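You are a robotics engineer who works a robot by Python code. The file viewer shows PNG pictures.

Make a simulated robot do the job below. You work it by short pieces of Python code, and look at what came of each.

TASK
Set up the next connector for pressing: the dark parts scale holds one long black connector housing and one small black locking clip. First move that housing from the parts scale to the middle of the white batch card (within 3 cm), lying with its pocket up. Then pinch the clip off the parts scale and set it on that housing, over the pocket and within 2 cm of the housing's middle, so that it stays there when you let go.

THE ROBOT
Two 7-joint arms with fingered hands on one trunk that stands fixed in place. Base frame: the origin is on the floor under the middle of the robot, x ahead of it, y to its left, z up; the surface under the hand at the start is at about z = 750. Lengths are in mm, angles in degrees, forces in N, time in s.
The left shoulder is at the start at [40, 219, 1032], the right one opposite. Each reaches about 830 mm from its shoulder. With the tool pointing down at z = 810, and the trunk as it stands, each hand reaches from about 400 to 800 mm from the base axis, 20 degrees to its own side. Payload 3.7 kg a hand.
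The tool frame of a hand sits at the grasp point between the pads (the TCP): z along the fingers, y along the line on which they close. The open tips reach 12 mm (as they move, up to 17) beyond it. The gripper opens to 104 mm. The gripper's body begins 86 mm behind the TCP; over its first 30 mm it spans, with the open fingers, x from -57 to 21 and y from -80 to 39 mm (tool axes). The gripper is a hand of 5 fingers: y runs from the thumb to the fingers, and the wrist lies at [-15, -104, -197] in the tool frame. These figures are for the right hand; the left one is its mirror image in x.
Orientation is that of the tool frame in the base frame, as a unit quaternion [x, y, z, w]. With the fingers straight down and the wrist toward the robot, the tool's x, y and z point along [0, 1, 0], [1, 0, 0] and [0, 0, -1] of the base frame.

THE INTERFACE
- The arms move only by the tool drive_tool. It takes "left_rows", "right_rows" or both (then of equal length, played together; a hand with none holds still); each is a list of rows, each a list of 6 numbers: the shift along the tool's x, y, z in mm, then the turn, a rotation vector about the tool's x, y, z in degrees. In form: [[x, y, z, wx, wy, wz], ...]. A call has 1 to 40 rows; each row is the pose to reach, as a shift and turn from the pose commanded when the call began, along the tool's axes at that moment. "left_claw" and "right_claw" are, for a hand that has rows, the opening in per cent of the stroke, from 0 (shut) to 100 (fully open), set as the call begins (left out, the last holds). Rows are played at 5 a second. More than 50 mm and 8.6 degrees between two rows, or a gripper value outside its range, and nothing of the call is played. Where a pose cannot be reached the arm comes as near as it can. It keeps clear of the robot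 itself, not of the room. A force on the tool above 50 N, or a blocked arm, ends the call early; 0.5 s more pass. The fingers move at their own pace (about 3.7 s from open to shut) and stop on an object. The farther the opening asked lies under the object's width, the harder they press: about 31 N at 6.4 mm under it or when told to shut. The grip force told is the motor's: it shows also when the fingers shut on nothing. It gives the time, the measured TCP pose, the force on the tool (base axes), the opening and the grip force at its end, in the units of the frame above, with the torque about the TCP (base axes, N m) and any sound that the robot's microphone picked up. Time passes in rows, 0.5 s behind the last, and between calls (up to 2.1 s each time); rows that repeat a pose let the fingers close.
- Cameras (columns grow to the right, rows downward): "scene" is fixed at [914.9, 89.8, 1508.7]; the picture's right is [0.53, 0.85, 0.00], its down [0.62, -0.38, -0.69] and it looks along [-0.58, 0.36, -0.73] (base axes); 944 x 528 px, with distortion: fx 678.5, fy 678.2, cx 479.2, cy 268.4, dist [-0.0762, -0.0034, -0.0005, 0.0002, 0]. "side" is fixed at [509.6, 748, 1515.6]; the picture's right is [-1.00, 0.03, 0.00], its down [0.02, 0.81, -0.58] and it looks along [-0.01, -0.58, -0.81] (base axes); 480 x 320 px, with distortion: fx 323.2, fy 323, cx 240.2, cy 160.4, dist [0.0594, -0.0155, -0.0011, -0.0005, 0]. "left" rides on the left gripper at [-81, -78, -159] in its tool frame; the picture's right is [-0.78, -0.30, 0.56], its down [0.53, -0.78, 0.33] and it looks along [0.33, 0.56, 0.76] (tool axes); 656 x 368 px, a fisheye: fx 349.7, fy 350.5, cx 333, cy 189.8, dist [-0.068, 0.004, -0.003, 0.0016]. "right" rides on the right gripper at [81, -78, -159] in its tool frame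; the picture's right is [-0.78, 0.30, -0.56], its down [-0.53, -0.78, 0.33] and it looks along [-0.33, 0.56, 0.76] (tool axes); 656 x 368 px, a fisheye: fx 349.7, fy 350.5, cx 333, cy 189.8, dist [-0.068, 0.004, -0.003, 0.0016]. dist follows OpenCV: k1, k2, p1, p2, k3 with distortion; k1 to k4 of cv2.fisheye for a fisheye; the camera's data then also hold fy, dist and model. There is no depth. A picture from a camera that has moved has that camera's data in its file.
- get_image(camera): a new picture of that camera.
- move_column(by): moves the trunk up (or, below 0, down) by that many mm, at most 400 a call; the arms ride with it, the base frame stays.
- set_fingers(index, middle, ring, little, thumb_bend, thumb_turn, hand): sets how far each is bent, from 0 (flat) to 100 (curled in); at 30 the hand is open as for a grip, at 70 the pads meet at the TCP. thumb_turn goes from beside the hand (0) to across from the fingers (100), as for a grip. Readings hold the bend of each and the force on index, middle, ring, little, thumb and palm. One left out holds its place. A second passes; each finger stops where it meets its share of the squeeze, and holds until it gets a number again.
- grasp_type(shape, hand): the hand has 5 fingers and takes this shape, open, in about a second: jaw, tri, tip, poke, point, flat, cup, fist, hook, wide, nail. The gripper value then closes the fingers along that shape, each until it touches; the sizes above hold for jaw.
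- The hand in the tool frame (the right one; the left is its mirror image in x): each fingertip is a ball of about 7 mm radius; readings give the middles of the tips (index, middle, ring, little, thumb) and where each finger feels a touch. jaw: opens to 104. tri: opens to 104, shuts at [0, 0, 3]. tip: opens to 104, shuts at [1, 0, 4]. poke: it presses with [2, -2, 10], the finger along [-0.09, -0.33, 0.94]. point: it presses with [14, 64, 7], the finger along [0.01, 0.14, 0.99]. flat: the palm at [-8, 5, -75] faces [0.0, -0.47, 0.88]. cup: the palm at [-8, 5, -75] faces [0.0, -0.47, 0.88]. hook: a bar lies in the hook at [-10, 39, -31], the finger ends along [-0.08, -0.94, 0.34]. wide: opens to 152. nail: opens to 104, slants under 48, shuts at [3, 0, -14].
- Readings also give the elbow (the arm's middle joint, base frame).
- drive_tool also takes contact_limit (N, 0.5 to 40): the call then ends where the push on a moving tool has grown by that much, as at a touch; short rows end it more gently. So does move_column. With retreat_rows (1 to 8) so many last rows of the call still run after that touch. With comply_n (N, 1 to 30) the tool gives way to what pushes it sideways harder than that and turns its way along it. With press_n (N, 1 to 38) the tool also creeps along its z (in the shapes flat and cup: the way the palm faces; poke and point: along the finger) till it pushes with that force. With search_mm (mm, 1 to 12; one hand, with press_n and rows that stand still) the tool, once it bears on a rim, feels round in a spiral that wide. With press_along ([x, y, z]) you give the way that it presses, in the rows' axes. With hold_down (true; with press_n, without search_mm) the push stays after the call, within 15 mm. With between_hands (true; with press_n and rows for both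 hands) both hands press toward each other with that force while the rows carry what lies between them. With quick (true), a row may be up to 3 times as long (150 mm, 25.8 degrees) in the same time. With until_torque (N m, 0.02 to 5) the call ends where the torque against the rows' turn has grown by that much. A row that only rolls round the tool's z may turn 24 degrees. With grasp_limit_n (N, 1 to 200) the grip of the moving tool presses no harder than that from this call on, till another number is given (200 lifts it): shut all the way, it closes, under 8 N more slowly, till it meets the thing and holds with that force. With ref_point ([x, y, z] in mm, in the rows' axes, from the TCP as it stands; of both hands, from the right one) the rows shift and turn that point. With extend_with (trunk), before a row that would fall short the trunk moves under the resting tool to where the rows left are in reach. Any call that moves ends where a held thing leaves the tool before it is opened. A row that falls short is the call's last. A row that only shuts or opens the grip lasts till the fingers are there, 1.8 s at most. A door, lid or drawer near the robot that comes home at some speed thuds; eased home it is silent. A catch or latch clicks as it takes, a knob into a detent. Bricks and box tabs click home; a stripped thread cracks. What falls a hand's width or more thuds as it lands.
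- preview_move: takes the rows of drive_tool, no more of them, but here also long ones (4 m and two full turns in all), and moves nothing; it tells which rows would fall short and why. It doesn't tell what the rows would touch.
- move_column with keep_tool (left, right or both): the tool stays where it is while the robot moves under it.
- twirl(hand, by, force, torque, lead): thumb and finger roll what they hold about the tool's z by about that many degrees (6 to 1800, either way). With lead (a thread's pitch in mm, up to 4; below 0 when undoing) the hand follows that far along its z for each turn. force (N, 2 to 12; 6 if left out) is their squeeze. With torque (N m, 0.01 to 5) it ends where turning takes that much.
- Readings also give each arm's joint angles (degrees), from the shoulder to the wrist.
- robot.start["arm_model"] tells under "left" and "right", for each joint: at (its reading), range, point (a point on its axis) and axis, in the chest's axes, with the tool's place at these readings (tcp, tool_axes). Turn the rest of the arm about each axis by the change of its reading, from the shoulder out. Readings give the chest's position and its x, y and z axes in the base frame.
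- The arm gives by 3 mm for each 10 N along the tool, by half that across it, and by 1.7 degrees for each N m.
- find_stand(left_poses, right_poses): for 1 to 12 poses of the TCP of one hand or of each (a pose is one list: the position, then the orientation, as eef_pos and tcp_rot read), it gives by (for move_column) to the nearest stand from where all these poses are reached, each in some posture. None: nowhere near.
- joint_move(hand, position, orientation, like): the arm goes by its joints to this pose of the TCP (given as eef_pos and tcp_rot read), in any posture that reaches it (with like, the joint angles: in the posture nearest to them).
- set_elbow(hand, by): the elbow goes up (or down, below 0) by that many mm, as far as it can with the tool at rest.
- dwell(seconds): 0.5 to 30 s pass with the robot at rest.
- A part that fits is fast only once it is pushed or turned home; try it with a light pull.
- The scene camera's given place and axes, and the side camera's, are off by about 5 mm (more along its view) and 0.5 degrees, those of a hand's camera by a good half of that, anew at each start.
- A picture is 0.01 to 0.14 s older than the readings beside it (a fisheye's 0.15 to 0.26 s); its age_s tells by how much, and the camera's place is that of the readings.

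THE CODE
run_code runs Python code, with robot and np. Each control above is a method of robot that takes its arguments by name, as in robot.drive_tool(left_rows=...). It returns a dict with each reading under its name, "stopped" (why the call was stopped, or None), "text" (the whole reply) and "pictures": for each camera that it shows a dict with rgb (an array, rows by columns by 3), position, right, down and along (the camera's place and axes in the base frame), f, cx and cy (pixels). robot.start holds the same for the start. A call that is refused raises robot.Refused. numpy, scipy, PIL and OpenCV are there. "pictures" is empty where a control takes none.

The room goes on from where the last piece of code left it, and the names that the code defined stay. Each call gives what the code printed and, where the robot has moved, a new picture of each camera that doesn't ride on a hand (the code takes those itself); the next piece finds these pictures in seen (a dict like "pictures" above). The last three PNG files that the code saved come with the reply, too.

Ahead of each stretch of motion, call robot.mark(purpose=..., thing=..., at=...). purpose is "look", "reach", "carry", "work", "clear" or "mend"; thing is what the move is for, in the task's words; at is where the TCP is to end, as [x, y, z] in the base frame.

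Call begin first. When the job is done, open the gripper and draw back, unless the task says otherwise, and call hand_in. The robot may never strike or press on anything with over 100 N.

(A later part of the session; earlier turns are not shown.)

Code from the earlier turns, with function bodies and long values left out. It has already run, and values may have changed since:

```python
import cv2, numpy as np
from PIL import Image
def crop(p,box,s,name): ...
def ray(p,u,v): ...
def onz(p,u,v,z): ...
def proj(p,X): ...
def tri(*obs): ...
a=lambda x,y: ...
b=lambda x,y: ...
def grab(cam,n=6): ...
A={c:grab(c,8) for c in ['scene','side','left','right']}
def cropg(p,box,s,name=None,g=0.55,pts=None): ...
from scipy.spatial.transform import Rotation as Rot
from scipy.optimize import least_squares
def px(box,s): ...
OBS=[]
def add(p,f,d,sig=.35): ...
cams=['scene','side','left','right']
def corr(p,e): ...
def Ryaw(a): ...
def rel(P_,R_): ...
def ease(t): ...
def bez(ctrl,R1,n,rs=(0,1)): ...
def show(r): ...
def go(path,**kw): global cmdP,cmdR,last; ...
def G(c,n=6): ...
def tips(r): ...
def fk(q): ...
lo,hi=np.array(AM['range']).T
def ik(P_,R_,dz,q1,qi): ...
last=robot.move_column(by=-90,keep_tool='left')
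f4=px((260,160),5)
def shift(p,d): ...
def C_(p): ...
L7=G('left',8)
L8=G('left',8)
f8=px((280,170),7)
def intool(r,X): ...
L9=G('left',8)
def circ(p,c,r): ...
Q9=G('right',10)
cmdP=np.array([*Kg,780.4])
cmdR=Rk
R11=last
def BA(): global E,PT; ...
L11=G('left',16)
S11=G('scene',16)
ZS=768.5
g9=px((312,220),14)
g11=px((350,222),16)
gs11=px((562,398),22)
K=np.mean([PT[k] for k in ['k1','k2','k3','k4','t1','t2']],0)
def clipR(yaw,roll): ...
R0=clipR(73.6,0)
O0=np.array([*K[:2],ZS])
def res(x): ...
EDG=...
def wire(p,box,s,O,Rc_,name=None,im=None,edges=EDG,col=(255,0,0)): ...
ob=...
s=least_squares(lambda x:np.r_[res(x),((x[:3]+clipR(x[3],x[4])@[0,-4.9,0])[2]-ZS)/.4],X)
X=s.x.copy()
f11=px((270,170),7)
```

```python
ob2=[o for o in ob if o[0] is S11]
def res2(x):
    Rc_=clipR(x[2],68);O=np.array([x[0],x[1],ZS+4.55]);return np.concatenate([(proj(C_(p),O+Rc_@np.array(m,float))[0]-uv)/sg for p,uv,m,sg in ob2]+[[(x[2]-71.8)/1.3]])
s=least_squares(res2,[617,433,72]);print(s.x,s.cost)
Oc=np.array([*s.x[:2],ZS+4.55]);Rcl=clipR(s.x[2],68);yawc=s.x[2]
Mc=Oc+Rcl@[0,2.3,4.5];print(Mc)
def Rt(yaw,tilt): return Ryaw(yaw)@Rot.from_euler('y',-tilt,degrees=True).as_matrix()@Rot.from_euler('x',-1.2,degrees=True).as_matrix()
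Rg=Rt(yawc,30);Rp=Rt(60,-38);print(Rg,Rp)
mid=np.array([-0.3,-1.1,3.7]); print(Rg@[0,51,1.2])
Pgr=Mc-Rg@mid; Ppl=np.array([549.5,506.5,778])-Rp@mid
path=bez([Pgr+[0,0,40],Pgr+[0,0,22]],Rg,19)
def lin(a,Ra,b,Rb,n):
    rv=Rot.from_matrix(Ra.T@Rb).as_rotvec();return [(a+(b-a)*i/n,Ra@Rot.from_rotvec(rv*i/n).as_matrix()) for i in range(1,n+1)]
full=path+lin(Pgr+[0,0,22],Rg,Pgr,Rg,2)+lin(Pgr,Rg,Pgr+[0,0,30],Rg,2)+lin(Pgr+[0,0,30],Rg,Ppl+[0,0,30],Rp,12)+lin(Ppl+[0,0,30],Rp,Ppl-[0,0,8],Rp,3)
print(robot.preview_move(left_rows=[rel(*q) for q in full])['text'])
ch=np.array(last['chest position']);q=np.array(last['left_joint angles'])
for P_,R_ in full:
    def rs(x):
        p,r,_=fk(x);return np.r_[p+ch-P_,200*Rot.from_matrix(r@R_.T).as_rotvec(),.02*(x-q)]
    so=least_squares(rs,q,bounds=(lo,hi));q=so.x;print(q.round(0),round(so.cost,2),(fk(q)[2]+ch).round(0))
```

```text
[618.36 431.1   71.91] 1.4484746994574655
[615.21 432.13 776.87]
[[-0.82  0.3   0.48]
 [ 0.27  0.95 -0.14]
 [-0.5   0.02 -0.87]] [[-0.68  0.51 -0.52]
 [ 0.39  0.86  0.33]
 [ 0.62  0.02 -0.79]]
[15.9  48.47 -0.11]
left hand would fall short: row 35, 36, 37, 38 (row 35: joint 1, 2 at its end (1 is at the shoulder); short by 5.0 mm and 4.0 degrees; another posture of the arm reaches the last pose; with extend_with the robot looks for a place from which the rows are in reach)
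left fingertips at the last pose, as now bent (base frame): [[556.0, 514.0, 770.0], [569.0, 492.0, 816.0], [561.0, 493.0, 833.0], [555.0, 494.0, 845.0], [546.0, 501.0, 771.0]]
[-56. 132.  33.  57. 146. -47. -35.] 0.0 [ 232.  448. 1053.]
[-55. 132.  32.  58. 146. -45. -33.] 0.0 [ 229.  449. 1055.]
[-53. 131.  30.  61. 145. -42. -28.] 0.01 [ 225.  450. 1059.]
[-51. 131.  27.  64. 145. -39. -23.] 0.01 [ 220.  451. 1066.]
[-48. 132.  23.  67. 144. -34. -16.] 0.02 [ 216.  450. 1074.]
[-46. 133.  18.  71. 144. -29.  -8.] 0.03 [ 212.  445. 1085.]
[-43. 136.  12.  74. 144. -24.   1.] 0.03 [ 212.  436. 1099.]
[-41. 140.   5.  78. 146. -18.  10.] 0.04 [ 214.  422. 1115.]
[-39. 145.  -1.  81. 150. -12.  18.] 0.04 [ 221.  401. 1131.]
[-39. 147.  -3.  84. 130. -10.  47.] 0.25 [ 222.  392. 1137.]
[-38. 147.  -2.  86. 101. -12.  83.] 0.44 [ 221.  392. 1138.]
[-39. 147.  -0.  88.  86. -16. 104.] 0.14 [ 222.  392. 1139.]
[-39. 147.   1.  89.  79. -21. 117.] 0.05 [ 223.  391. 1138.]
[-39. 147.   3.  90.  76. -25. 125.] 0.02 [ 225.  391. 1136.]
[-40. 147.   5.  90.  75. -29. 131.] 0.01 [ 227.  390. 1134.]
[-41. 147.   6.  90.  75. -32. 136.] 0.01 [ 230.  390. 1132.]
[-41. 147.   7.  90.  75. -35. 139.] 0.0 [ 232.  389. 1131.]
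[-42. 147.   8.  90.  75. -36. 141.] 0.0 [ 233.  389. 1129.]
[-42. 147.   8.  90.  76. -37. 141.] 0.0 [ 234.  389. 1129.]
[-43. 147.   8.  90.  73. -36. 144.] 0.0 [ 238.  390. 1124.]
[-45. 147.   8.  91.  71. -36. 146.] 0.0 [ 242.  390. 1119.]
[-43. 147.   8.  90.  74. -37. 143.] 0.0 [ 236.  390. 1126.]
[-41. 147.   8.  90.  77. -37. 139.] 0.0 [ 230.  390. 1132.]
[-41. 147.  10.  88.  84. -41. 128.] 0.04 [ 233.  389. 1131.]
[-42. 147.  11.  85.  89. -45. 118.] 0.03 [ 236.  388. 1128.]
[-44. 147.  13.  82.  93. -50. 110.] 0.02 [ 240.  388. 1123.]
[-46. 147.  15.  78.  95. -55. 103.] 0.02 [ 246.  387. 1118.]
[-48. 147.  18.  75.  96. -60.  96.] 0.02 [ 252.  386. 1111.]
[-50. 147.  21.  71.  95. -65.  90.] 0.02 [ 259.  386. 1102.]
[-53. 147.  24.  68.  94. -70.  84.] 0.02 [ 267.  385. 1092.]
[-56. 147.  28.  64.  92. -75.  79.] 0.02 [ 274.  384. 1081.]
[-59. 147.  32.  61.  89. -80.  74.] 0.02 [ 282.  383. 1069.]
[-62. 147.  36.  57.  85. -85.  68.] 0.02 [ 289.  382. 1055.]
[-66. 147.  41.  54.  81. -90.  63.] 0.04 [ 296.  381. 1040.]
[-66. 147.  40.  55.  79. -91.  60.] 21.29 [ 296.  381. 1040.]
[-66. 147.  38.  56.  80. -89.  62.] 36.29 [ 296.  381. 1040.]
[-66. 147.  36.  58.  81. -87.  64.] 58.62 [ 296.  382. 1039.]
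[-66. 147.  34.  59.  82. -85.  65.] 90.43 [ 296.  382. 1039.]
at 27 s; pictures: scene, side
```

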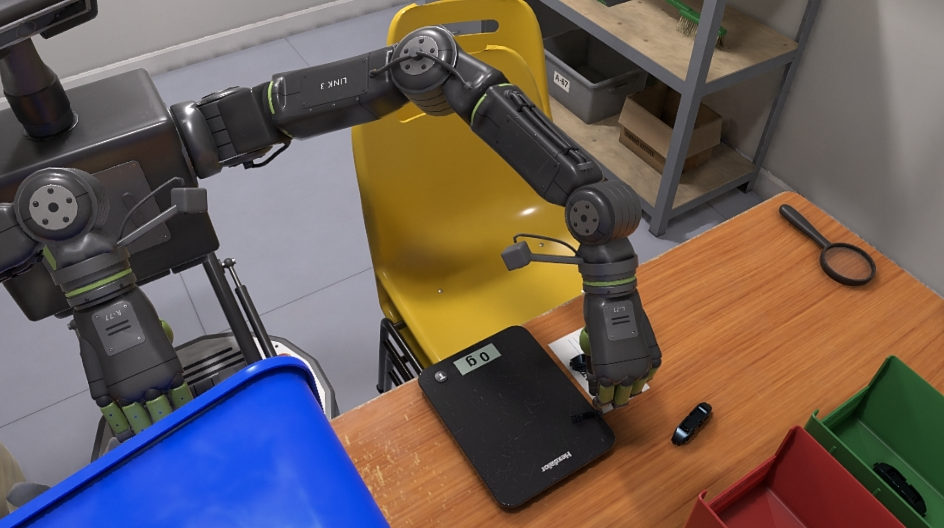

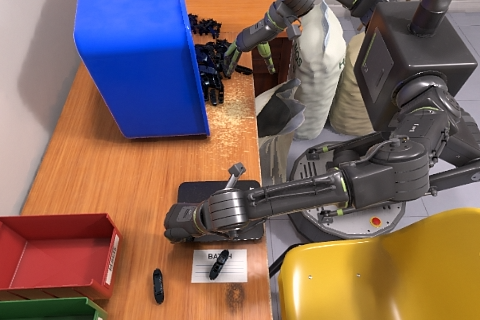

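```python
for dz in (-50,-80,-110):
    q=np.array(last['left_joint angles']);print(dz)
    for i,(P_,R_) in enumerate([(cmdP,cmdR)]+full):
        def rs(x):
            p,r,_=fk(x);return np.r_[p+ch+[0,0,dz]-P_,200*Rot.from_matrix(r@R_.T).as_rotvec(),.02*(x-q)]
        so=least_squares(rs,q,bounds=(lo,hi));q=so.x
        if i in (0,6,9,11,13,19,21,29,35,38): print(i,q.round(0),round(so.cost,2),(fk(q)[2]+ch+[0,0,dz]).round(0))
Q0=C_(A['right']);Qc=C_(Q9)
print('pile',tri((Q0,271,233),(Qc,302,212)),tri((Q0,290,218),(Qc,324,197)))
print(robot.preview_move(left_rows=[[0,0,0,0,0,0]])['text'],tips(R11))
```

```text
-50
0 [-52. 134.  33.  52. 147. -54. -35.] 0.02 [ 232.  439. 1019.]
6 [-42. 134.  19.  68. 143. -36.  -6.] 0.03 [ 204.  442. 1050.]
9 [-34. 144.   1.  79. 145. -20.  22.] 0.04 [ 203.  404. 1094.]
11 [-33. 147.  -1.  84. 118. -18.  64.] 0.21 [ 203.  392. 1105.]
13 [-33. 147.   2.  87.  95. -24. 100.] 0.06 [ 204.  391. 1105.]
19 [-36. 147.   9.  89.  85. -40. 130.] 0.0 [ 215.  389. 1097.]
21 [-39. 147.   8.  90.  81. -38. 135.] 0.0 [ 223.  389. 1090.]
29 [-46. 147.  23.  68.  97. -70.  84.] 0.02 [ 249.  385. 1066.]
35 [-66. 147.  49.  49.  73. -98.  53.] 1.7 [296. 379. 993.]
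38 [-66. 147.  42.  53.  78. -93.  58.] 12.17 [296. 380. 991.]
-80
0 [-51. 136.  34.  49. 147. -58. -35.] 0.04 [233. 432. 999.]
6 [-40. 135.  21.  65. 143. -41.  -6.] 0.03 [ 202.  438. 1027.]
9 [-32. 144.   3.  76. 143. -25.  23.] 0.04 [ 194.  406. 1069.]
11 [-31. 147.   1.  82. 124. -22.  58.] 0.14 [ 193.  391. 1082.]
13 [-31. 147.   3.  86. 102. -27.  91.] 0.06 [ 194.  390. 1082.]
19 [-33. 147.  10.  87.  90. -42. 124.] 0.0 [ 205.  389. 1076.]
21 [-35. 147.   9.  89.  86. -40. 129.] 0.0 [ 212.  389. 1070.]
29 [-45. 147.  26.  66.  97. -74.  81.] 0.02 [ 244.  384. 1042.]
35 [ -66.  147.   56.   46.   68. -102.   48.] 1.19 [296. 378. 965.]
38 [-66. 147.  48.  50.  74. -97.  54.] 2.51 [296. 379. 962.]
-110
0 [-50. 138.  35.  44. 148. -63. -35.] 0.1 [237. 424. 976.]
6 [-39. 136.  22.  62. 143. -45.  -6.] 0.03 [ 201.  433. 1004.]
9 [-31. 143.   6.  74. 141. -31.  23.] 0.04 [ 188.  407. 1043.]
11 [-29. 147.   2.  79. 128. -27.  53.] 0.11 [ 186.  391. 1057.]
13 [-28. 147.   5.  83. 108. -31.  85.] 0.06 [ 185.  390. 1058.]
19 [-31. 147.  11.  85.  94. -45. 118.] 0.0 [ 196.  388. 1052.]
21 [-33. 147.  10.  87.  91. -43. 123.] 0.0 [ 202.  388. 1048.]
29 [-44. 147.  29.  62.  97. -77.  77.] 0.02 [ 242.  383. 1015.]
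35 [ -66.  147.   63.   44.   61. -105.   43.] 4.98 [296. 377. 937.]
38 [ -66.  147.   54.   47.   69. -101.   49.] 1.02 [296. 378. 934.]
pile (array([570.09, -11.43, 750.24]), [1.885860761469139, 1.8858607614691125]) (array([605.72, -29.54, 749.64]), [0.6724920577793173, 0.6724920577795194])
every row is in reach
left fingertips at the last pose, as now bent (base frame): [[619.0, 443.0, 810.0], [612.0, 457.0, 861.0], [615.0, 473.0, 869.0], [617.0, 485.0, 875.0], [604.0, 450.0, 810.0]] [[618.46 441.95 808.97]
 [612.06 455.67 861.03]
 [614.54 471.67 869.78]
 [615.64 481.9  875.61]
 [603.3  449.1  810.33]]
at 27 s; pictures: scene, side
```

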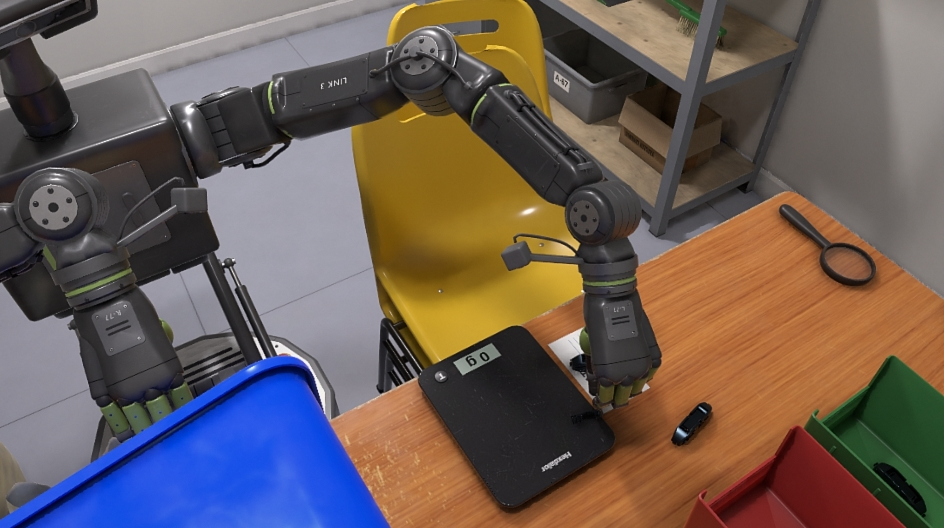

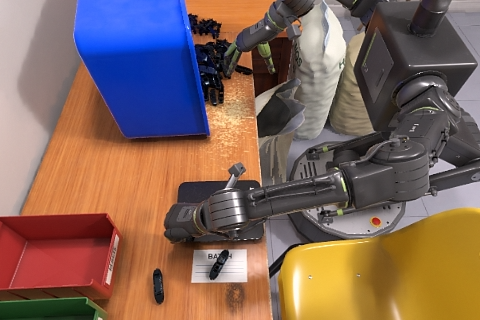

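```python
def plan(yg,tg,yp,tp,n1=10,n2=20):
    Rg=Rt(yg,tg);Rp=Rt(yp,tp);Pgr=Mc-Rg@mid; Ppl=np.array([549.5,506.5,778])-Rp@mid
    f=lin(cmdP,cmdR,Pgr+[0,0,22],Rg,n1)+[(Pgr,Rg),(Pgr+[0,0,25],Rg)]
    for i in range(1,n2+1):
        t=i/n2; f.append((Pgr+(Ppl-Pgr)*t+[0,0,25],Rt(yg+(yp-yg)*t,tg+(tp-tg)*t)))
    return f+[(Ppl,Rp),(Ppl-[0,0,8],Rp)]
for v in [(72,35,60,-33),(72,38,60,-30),(72,35,60,-26),(-108,-45,60,23),(-108,-40,60,28),(72,30,-120,-38),(-108,-50,-120,18)]:
    f=plan(*v);print(v,robot.preview_move(left_rows=[rel(*q) for q in f])['text'].split('\n')[0])
    q=np.array(last['left_joint angles'])
    for i,(P_,R_) in enumerate(f):
        def rs(x):
            p,r,_=fk(x);return np.r_[p+ch-P_,200*Rot.from_matrix(r@R_.T).as_rotvec(),.02*(x-q)]
        so=least_squares(rs,q,bounds=(lo,hi));q=so.x
        if i in (10,21,31,33): print('   ',i,q.round(0),round(so.cost,2),(fk(q)[2]+ch).round(0))
```

```text
(72, 35, 60, -33) every row is in reach
    10 [-45. 139.  14.  94.  59. -40. 153.] 0.01 [ 228.  422. 1100.]
    21 [-47. 146.  18.  75.  97. -59.  93.] 0.01 [ 249.  393. 1108.]
    31 [-64. 147.  37.  55.  83. -87.  63.] 0.01 [ 293.  382. 1046.]
    33 [-66. 147.  34.  58.  84. -84.  67.] 4.74 [ 296.  382. 1038.]
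(72, 38, 60, -30) every row is in reach
    10 [-49. 131.  23.  95.  52. -46. 152.] 0.01 [ 214.  452. 1072.]
    21 [-48. 140.  24.  77.  90. -61.  96.] 0.01 [ 237.  415. 1097.]
    31 [-61. 147.  32.  58.  87. -84.  65.] 0.01 [ 287.  383. 1059.]
    33 [-65. 147.  32.  59.  87. -81.  68.] 0.0 [ 293.  384. 1044.]
(72, 35, 60, -26) every row is in reach
    10 [-45. 139.  14.  94.  59. -40. 153.] 0.01 [ 228.  422. 1100.]
    21 [-46. 144.  17.  77.  95. -56.  96.] 0.0 [ 240.  400. 1112.]
    31 [-57. 147.  26.  62.  91. -78.  68.] 0.0 [ 279.  384. 1073.]
    33 [-61. 147.  26.  63.  91. -76.  71.] 0.0 [ 285.  385. 1060.]
(-108, -45, 60, 23) left hand would fall short: row 7, 8, 9, 10, 11, 12, 13, 14 (row 7: joint 1, 5 at its end (1 is at the shoulder); short by 3.0 mm and 6.0 degrees; another posture of the arm reaches the last pose; with extend_with the robot looks for a place from which the rows are in reach)
    10 [ -66.  121.   47.   58.  164.  -64. -147.] 728.48 [ 209.  482. 1003.]
    21 [-41. 134.   8.  73. 159. -31. -50.] 0.02 [ 201.  445. 1099.]
    31 [-31. 147. -15.  93.  92. -15. 111.] 0.27 [ 193.  396. 1159.]
    33 [-34. 143. -11.  94.  75. -17. 126.] 0.01 [ 198.  414. 1138.]
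(-108, -40, 60, 28) left hand would fall short: row 7, 8, 9, 10, 11, 12, 13, 14 (row 7: joint 1, 5 at its end (1 is at the shoulder); short by 2.0 mm and 10.0 degrees; another posture of the arm reaches the last pose; with extend_with the robot looks for a place from which the rows are in reach)
    10 [ -66.  124.   46.   54.  164.  -67. -144.] 693.83 [ 220.  473. 1008.]
    21 [-44. 132.  13.  68. 160. -38. -51.] 0.02 [ 204.  452. 1085.]
    31 [-28. 138. -10.  95.  75. -19. 122.] 0.85 [ 166.  434. 1140.]
    33 [-31. 132.  -5.  96.  63. -23. 129.] 0.0 [ 168.  454. 1114.]
(72, 30, -120, -38) left hand would fall short: row 30, 31, 32, 33, 34 (row 30: joint 1, 5 at its end (1 is at the shoulder); short by 4.0 mm and 9.0 degrees; no clear posture reaches the last pose from here; it does with the tool turned by [20.0, -12.0, 19.0] degrees about the base axes; with extend_with the robot looks for a place from which the rows are in reach)
    10 [-45. 147.   8.  91.  71. -36. 146.] 0.01 [ 242.  390. 1119.]
    21 [-58. 119.  49.  66. 125. -50. -34.] 0.05 [ 190.  489. 1020.]
    31 [ -66.  122.   44.   39.  164.  -93. -158.] 664.07 [ 212.  479. 1004.]
    33 [ -66.  120.   41.   44.  164.  -87. -160.] 903.11 [204. 486. 999.]
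(-108, -50, -120, 18) left hand would fall short: row 7, 8, 9, 10, 11, 12, 13, 14, 15, 16, 17, 18, 19, 20, 21, 22, 23, 24, 25, 26, 27, 28, 29, 30, 31, 32, 33, 34 (row 7: joint 1, 5 at its end (1 is at the shoulder); short by 2.0 mm and 6.0 degrees; no clear posture reaches the last pose from here; with extend_with the robot looks for a place from which the rows are in reach)
    10 [ -66.  119.   49.   61.  164.  -61. -150.] 827.96 [197. 490. 998.]
    21 [ -66.  135.   36.   34.  164.  -93. -139.] 1100.23 [ 261.  433. 1024.]
    31 [ -66.  147.   14.   29.  164. -106. -137.] 3665.17 [ 294.  388. 1035.]
    33 [ -66.  146.   13.   34.  164. -101. -137.] 3864.79 [ 292.  392. 1033.]
at 27 s; pictures: scene, side
```

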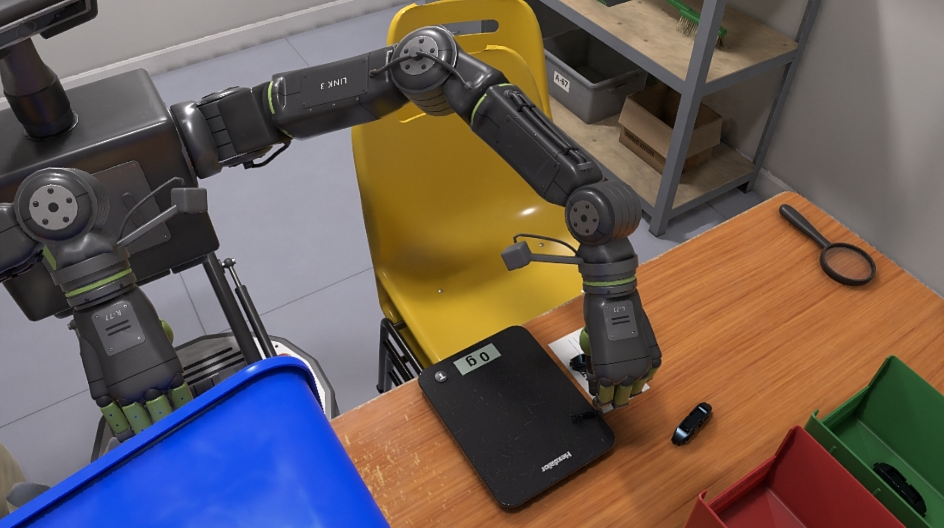

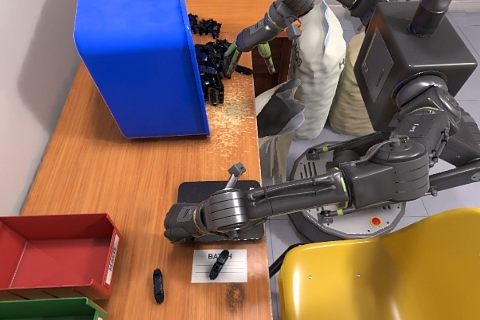

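```python
Rg=Rt(yawc,36);Pgr=Mc-Rg@mid
cmdP=np.array([612.4,446.6,813.0])
y0=np.degrees(np.arctan2(cmdR[1,1],cmdR[0,1]));n=19
pp=bez([Pgr+[0,0,42],Pgr+[0,0,22]],Rg,n)
path=[(pp[i][0],Rt(y0+(yawc-y0)*ease((i+1)/n),36*ease(np.clip(((i+1)/n-.3)/.7,0,1)))) for i in range(n)]
print(robot.preview_move(left_rows=[rel(*q) for q in path])['text'])
robot.mark(purpose='mend',thing='locking clip',at=list(map(float,Pgr)))
go(path,left_claw=47)
L12=G('left',10);R12=last;S12=G('scene',12);D12=G('side',8)
wire(C_(L12),(270,170,440,340),6,Oc,Rcl,'a.png')
wire(C_(S12),(540,340,640,450),9,Oc,Rcl,'b.png')
print(cmdP,Rot.from_matrix(cmdR).as_quat())
```

```text
every row is in reach
left fingertips at the last pose, as now bent (base frame): [[619.0, 440.0, 800.0], [578.0, 440.0, 835.0], [561.0, 443.0, 832.0], [547.0, 445.0, 829.0], [613.0, 425.0, 799.0]]
t 31.6 stopped None
  eef_pos [613.6, 432.7, 801.0]
  tcp_rot [0.144, 0.94, -0.036, 0.306]
  force [0.2, -0.7, -0.9]
  grip_width 48.8
  grasp_force 0.1
  finger forces [0.0, 0.0, 0.1, 0.0, 0.1, 0.1]
  fingertips [[0.8, 32.2, 4.1], [9.6, -4.2, -47.9], [24.9, -7.2, -54.8], [36.7, -9.0, -61.5], [-0.1, -33.1, 3.2]]
  bend [51.0, 93.0, 95.0, 96.0, 52.0, 100.0]
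  joint angles [-44.8, 133.5, 21.8, 94.4, 58.9, -46.8, 146.1]
[613.22 433.85 801.7 ] [ 0.15  0.94 -0.04  0.31]
at 32 s; pictures: scene, side, a.png, b.png
```

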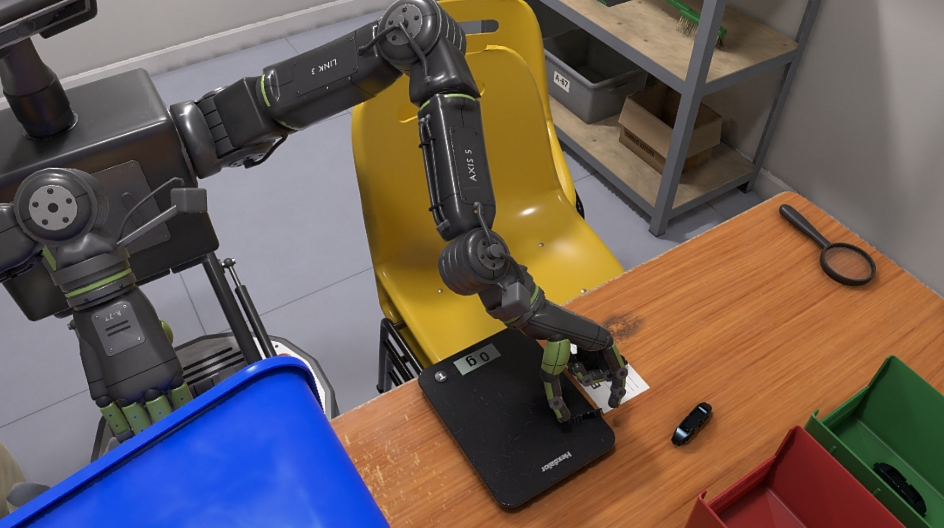

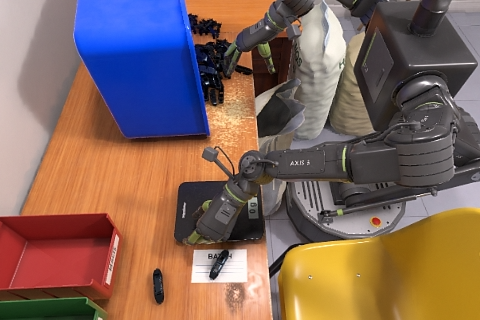

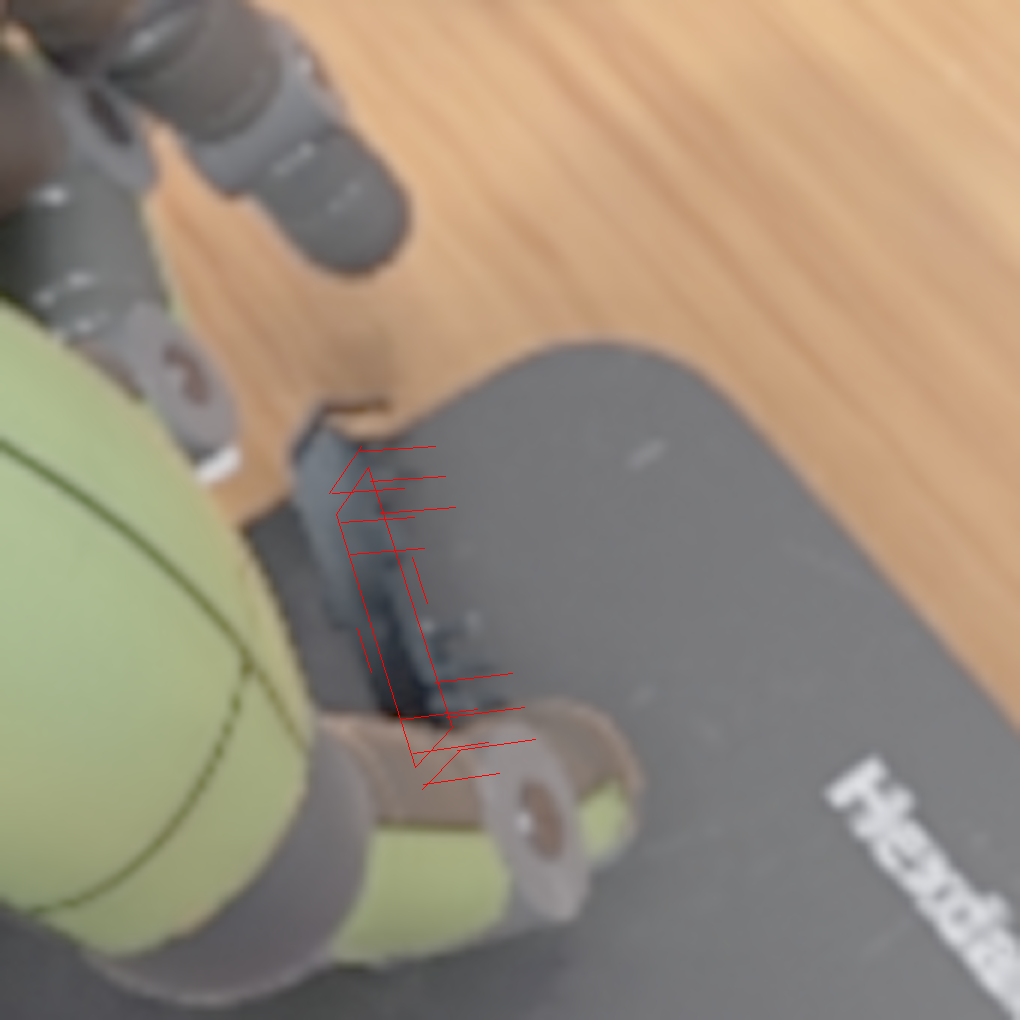

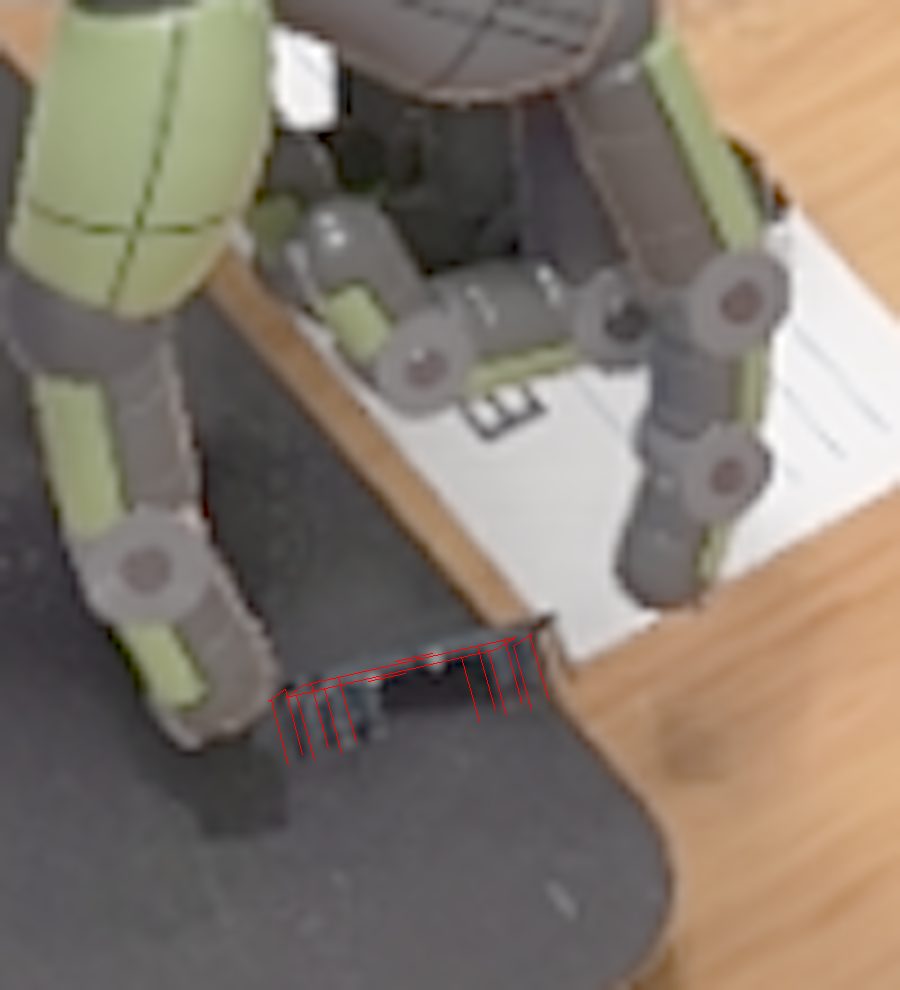

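```python
L12=G('left',16);S12=G('scene',16)
cropg(L12,(305,228,370,298),15,'a.png',g=.45)
cropg(S12,(562,398,612,434),22,'b.png',g=.45)
```

```text
at 32 s; pictures: a.png, b.png
```

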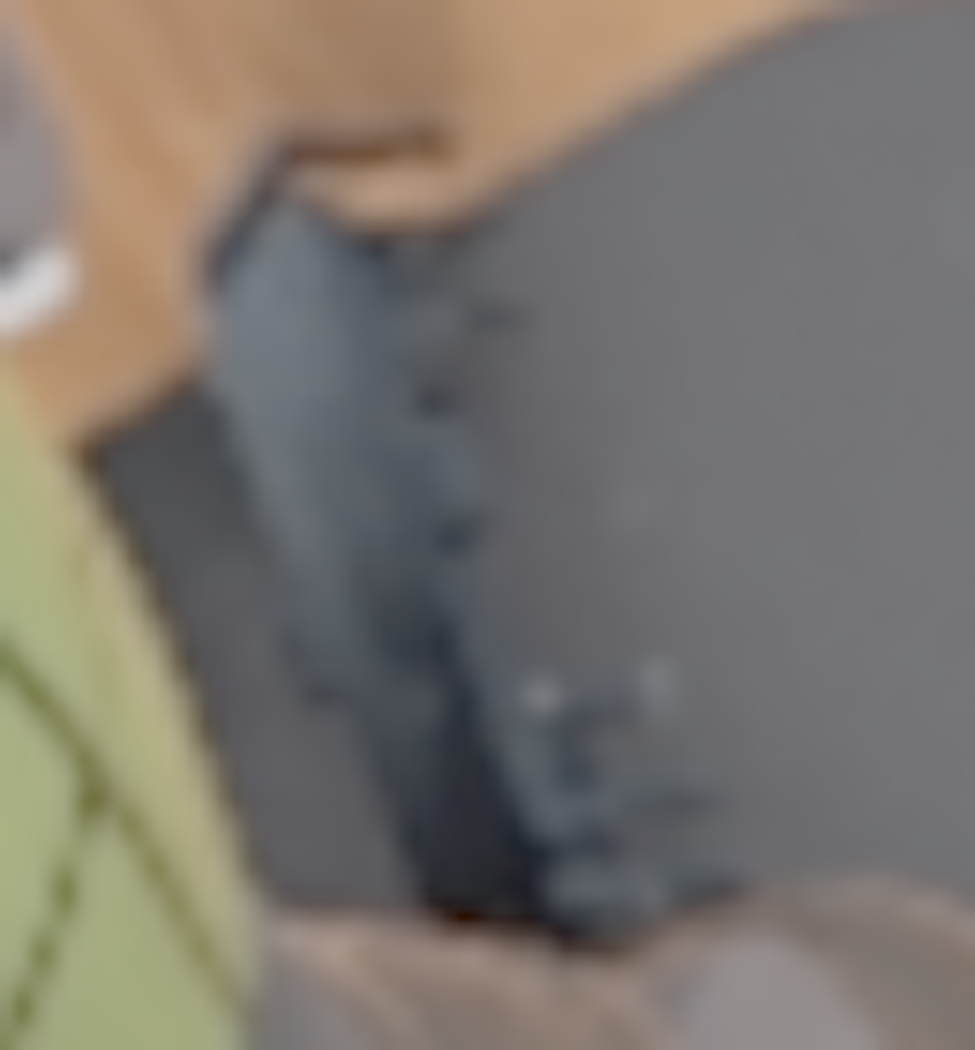

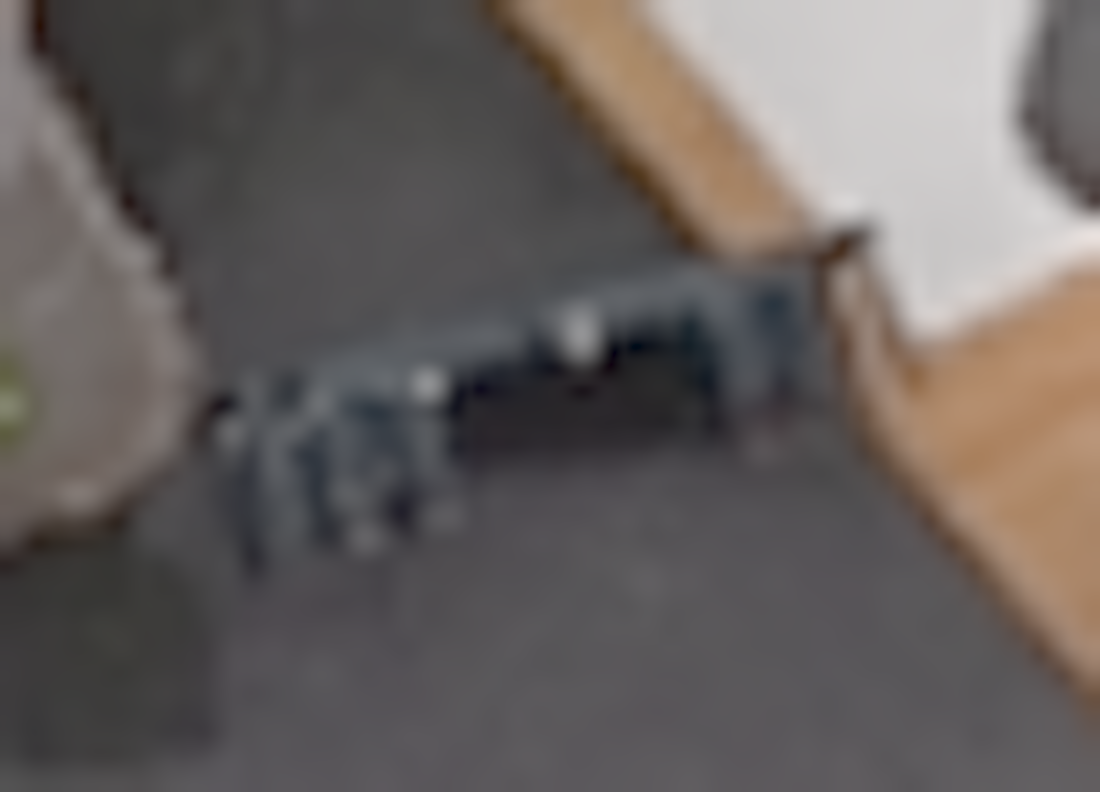

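```python
g12=px((305,228),15)
ob=[o for o in ob if o[0] is L11]+[(S12,gs11(252,572),(-18,-4.4,0),.5),(S12,gs11(205,400),(-18.3,-4.8,9),.7),(S12,gs11(868,226),(18.3,4.8,9),.5),(S12,gs11(908,385),(18,4.4,0),.8),
(L12,g12(283,145),(18.3,4.8,9),.7),(L12,g12(450,140),(18,4.4,0),.7),(L12,g12(205,270),(18.3,-4.8,9),1),(L12,g12(522,318),(9.5,4.4,0),1.5),(L12,g12(310,700),(-2.2,-8,9),1),(L12,g12(715,800),(-13.6,4.4,0),1.5),(L12,g12(745,880),(-18,4.4,0),1.5)]
def res3(x):
    Rc_=clipR(x[3],x[4]);O=x[:3];r=[]
    for p,uv,m,sg in ob:
        q=C_(p)
        if p is L11: q=shift(q,np.r_[x[5:8],0,0,0])
        if p is L12: q=shift(q,np.r_[x[8:11],0,0,0])
        r.append((proj(q,O+Rc_@np.array(m,float))[0]-uv)/sg)
    r.append(x[5:]/.8); r.append([((O+Rc_@[0,-4.9,0])[2]-ZS)/.4]); return np.concatenate(r)
s=least_squares(res3,[618,432,773,72,68]+[0]*6);X=s.x.copy();print(X,s.cost,s.fun)
Oc=X[:3];Rcl=clipR(X[3],X[4]);yawc=X[3]
Lc=shift(C_(L12),np.r_[X[8:11],0,0,0]);T=tips(R12)+X[8:11]
im=cropg(Lc,(290,180,390,330),7,g=.45,pts=np.vstack([circ(Lc,T[0],7.2),circ(Lc,T[4],8)]))
wire(Lc,(290,180,390,330),7,Oc,Rcl,'a.png',im)
Sc=C_(S12);im=cropg(Sc,(545,380,630,440),13,g=.45,pts=np.vstack([circ(Sc,T[0],7.2),circ(Sc,T[4],8)]))
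wire(Sc,(545,380,630,440),13,Oc,Rcl,'b.png',im)
print((T[[0,4]]-[0,0,21.5]-Oc)@Rcl,T[[0,4]])
```

```text
[617.09 435.72 772.61  72.88  68.57   1.96  -2.19   0.56  -0.6   -1.27
  -0.87] 19.93962470201729 [-0.64 -0.29 -0.63  0.   -0.45  0.22 -0.1   0.05  0.61 -0.42  0.86 -1.27
 -0.66 -0.3   0.73 -0.7  -0.21 -0.28 -0.17 -0.2   1.59 -2.04  0.82 -0.25
 -0.06 -0.92  0.   -0.63 -0.4   0.57  1.28  0.87  0.2  -0.17 -0.01 -0.18
  0.28  0.37 -1.13 -0.64 -0.97 -0.04  2.45 -2.74  0.7  -0.75 -1.59 -1.08
 -1.14]
[[ 26.97   2.36   1.92]
 [-38.34   2.39   1.62]] [[624.14 461.77 797.  ]
 [605.19 399.26 796.92]]
at 32 s; pictures: a.png, b.png
```

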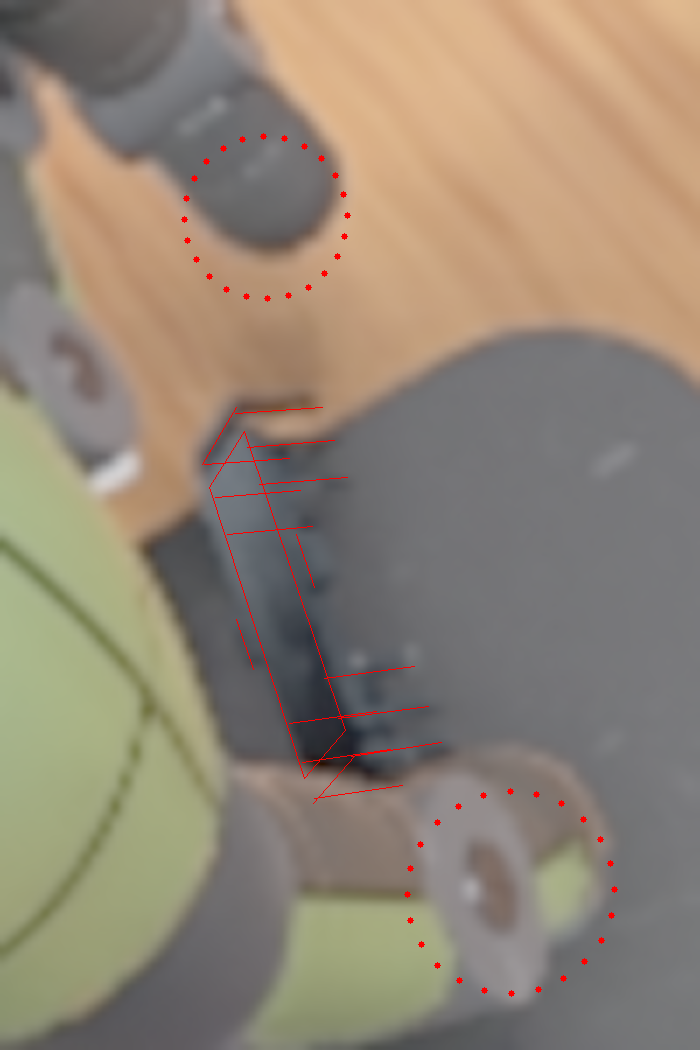

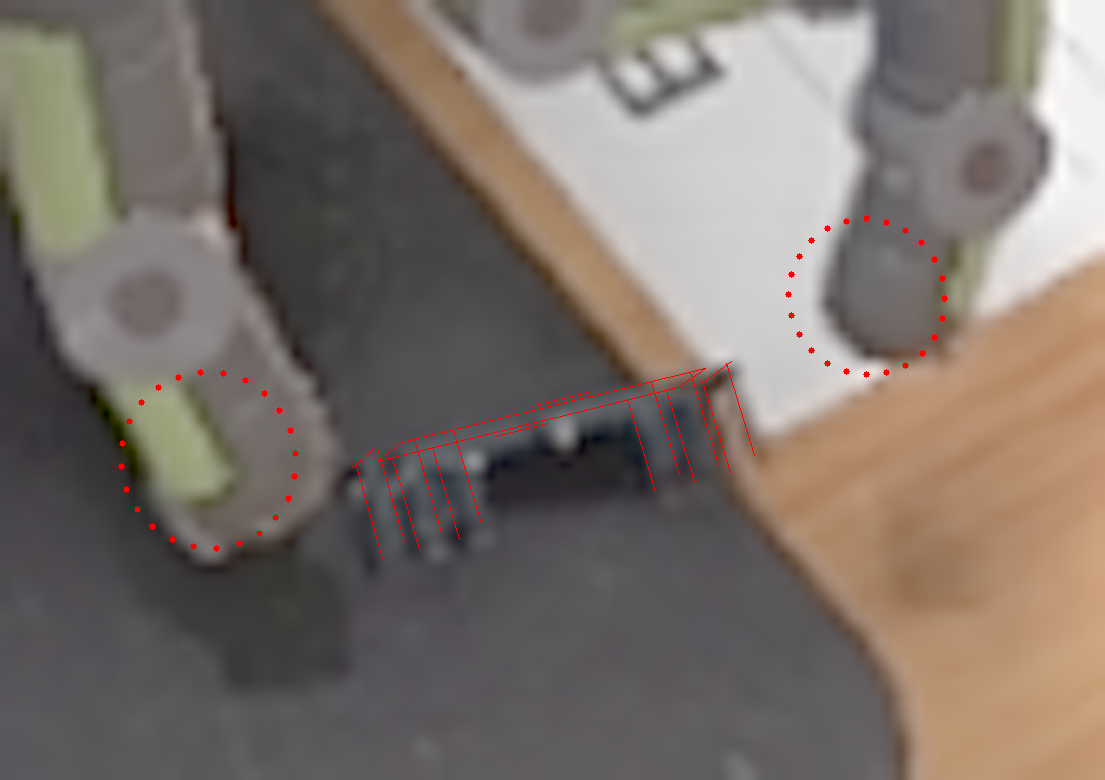

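```python
uu=Rcl[:,0];ll=np.array([uu[1],-uu[0],0])
b0=cmdP+uu*2.8-ll*2.5
rows=[(b0+[0,0,-d],Rg) for d in (2,7,12,16,18,19,20,21,22,23)]
go(rows,contact_limit=1.5)
print(last['text'][:420])
L13=G('left',12);R13=last;S13=G('scene',16)
cropg(L13,(280,170,390,320),7,'a.png',g=.45)
cropg(S13,(545,380,630,445),13,'b.png',g=.45)
```

```text
t 34.2 stopped stopped in row 10 (left hand): the force on the tool changed by as much as was asked; the commanded pose now lies on the row's line, as far along as the tool got
  eef_pos [612.1, 437.1, 781.8]
  tcp_rot [0.145, 0.94, -0.036, 0.306]
  force [-0.3, -0.3, 0.3]
  grip_width 48.6
  grasp_force 0.2
  finger forces [0.0, 0.0, 0.0, 0.0, 0.0, 0.0]
  fingertips [[0.8, 32.2, 4.1], [9.6, -4.2, -47.9], [24.9, -7.2, -54.8], [36.7, -9.0, -61.5], [0.0, -32.2, 3.1]]
  bend [51.0, 93.0, 95.0, 96.0, 52.0, 100.0]
  joint angles [-47.3, 132.7, 21.9, 94.4, 55.5, -46.0, 148.7]
time: 34.2
left_eef_pos: [612.1, 437.1, 781.8]
left_tcp_rot: [0.145, 0.94, -0.036, 0.306]
left_force: [-0.3, -0.3, 0.3]
left_wrist_torque: [0.0, -0.01, 0.02]
left_grip_width: 48.6
left_grasp_force: 0.2
left_shape: tip
left_bend: [51.0, 93.0, 95.0, 96.0, 52.0, 100.0]
left_finger forces: [0.0, 0.0, 0.0, 0.0, 0.0, 0.0]
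left_fingertips: [[0.8, 32.2, 4.1], [9.6, -4.2, -47.9], [24.9, -7.2, -54.8], [36.7, -9.0, -61.5], [0.0
at 34 s; pictures: scene, side, a.png, b.png
```

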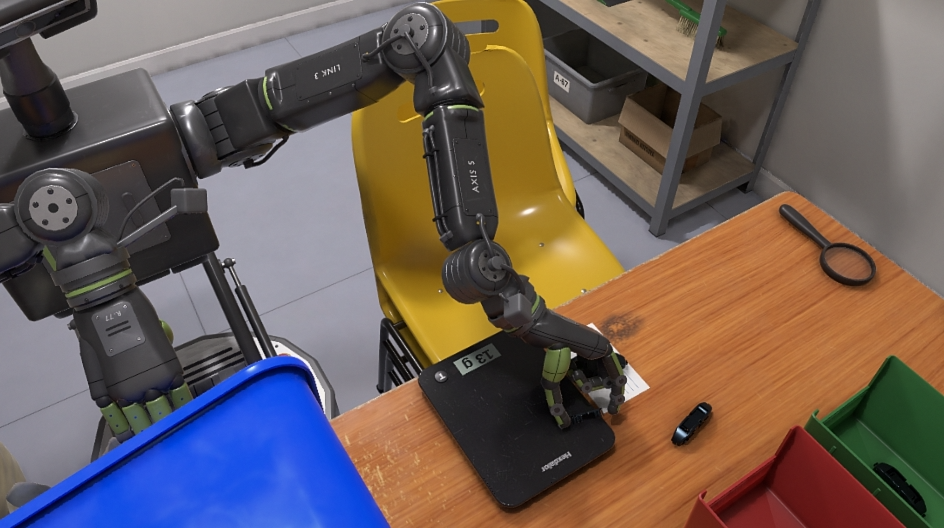

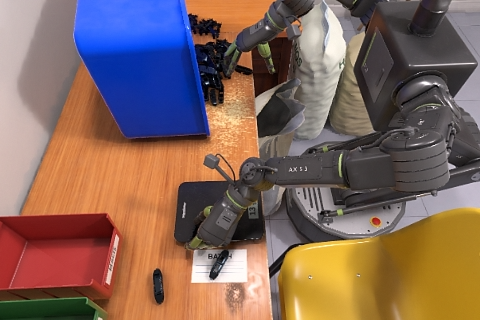

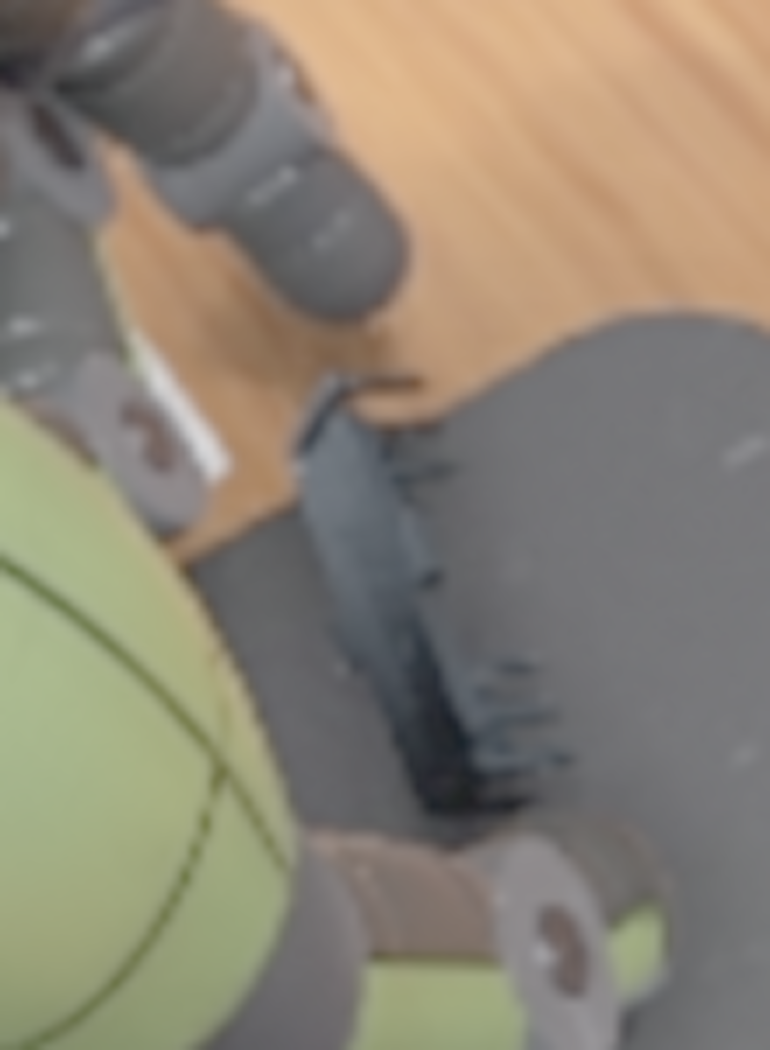

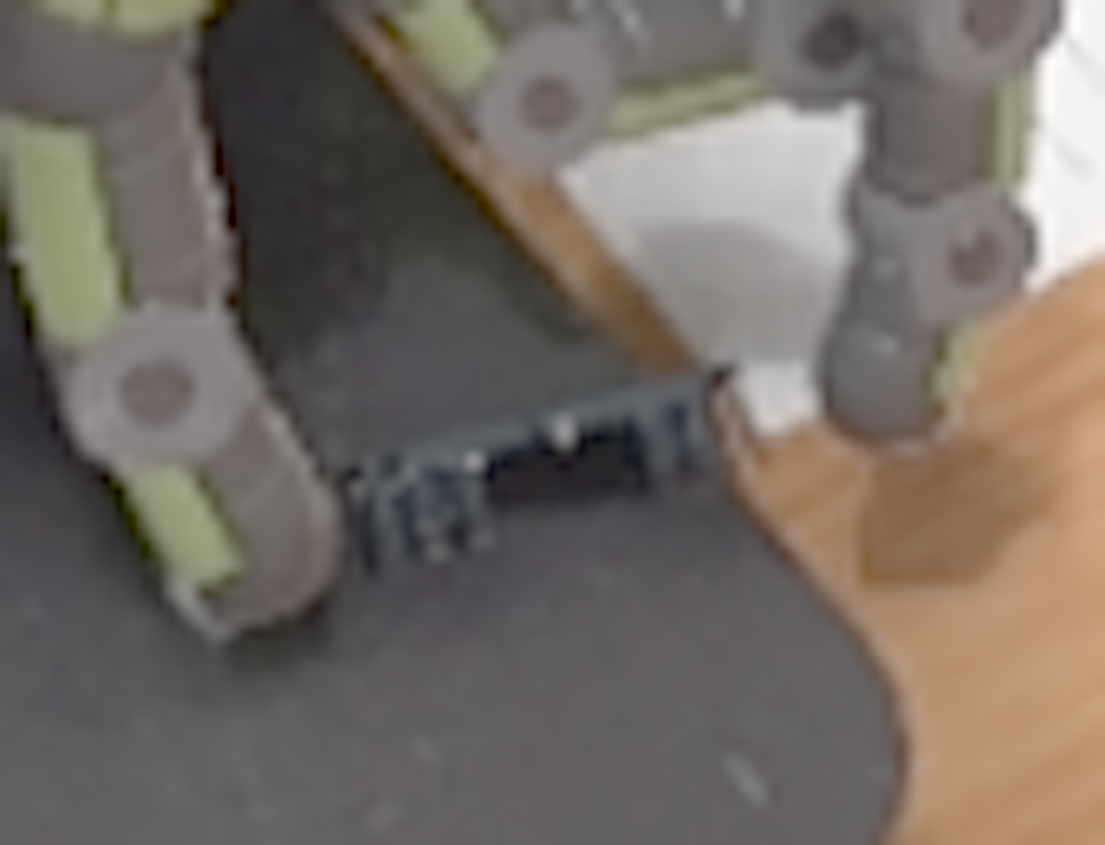

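```python
g13=px((280,170),7);gs13=px((545,380),13)
obS=[o for o in ob if o[0] is S12 or o[0]['cam']=='scene']
ob13=[(L13,g13(335,378),(18.3,4.8,9),.6),(L13,g13(425,381),(18,4.4,0),.6),(L13,g13(296,447),(18.3,-4.8,9),1),(L13,g13(457,468),(9.5,4.4,0),1),(L13,g13(535,665),(-9.5,4.4,0),1),(L13,g13(557,712),(-13.6,4.4,0),.7),(L13,g13(575,760),(-18,4.4,0),.7),(L13,g13(528,802),(-18,-4.4,0),.7),(L13,g13(425,812),(-18.3,-4.8,9),.7)]
def res4(x):
    Rc_=clipR(x[3],x[4]);O=x[:3];r=[]
    for p,uv,m,sg in obS+ob13:
        q=C_(p)
        if p is L13: q=shift(q,np.r_[x[5:8],0,0,0])
        r.append((proj(q,O+Rc_@np.array(m,float))[0]-uv)/sg)
    r.append(x[5:]/3); r.append([((O+Rc_@[0,-4.9,0])[2]-ZS)/.4]); return np.concatenate(r)
s=least_squares(res4,[618,432,773,72,68]+[0]*3);X=s.x.copy();print(X,s.cost,s.fun)
Oc=X[:3];Rcl=clipR(X[3],X[4]);Lc=shift(C_(L13),np.r_[X[5:8],0,0,0]);Sc=C_(S13)
Ti,ei=tri((Lc,*g13(338,250)),(Sc,*gs13(888,375)));Tt,et=tri((Lc,*g13(572,918)),(Sc,*gs13(254,538)))
print(Ti,ei,Tt,et,(np.array([Ti,Tt])-Oc)@Rcl)
T=tips(R13)+X[5:8];print(T[[0,4]],(T[[0,4]]-Oc)@Rcl)
im=cropg(Lc,(280,170,390,320),7,g=.45,pts=np.vstack([circ(Lc,Ti,6.4),circ(Lc,Tt,7.8)]))
wire(Lc,(280,170,390,320),7,Oc,Rcl,'a.png',im)
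im=cropg(Sc,(545,380,630,440),13,g=.45,pts=np.vstack([circ(Sc,Ti,6.4),circ(Sc,Tt,7.8)]))
wire(Sc,(545,380,630,440),13,Oc,Rcl,'b.png',im)
D13=G('side',16);Dc=C_(D13);im=cropg(Dc,(170,220,220,265),20,g=.45,pts=circ(Dc,Ti,6.4));wire(Dc,(170,220,220,265),20,Oc,Rcl,'c.png',im)
```

```text
[617.7  434.6  772.99  73.69  64.97   0.81  -1.17  -2.77] 7.462085619330593 [ 0.79 -0.86  0.26  0.49 -0.67  0.32 -0.43  0.2   0.32  0.51  0.59  0.58
 -0.47 -0.34  0.43 -0.26  0.29 -0.48 -0.53 -1.31 -0.35 -1.35 -0.97  0.28
  0.67  2.    0.27 -0.39 -0.92  0.12]
[625.03 466.39 779.54] [0.6963772707096585, 0.6963772707094444] [605.98 405.74 778.09] [0.3725992780042887, 0.3725992780044265] [[ 32.58   5.14   4.49]
 [-30.99   3.29   5.01]]
[[624.1  466.26 775.91]
 [605.17 404.69 775.84]] [[ 32.18   1.49   3.72]
 [-32.23   1.05   4.49]]
at 34 s; pictures: a.png, b.png, c.png
```

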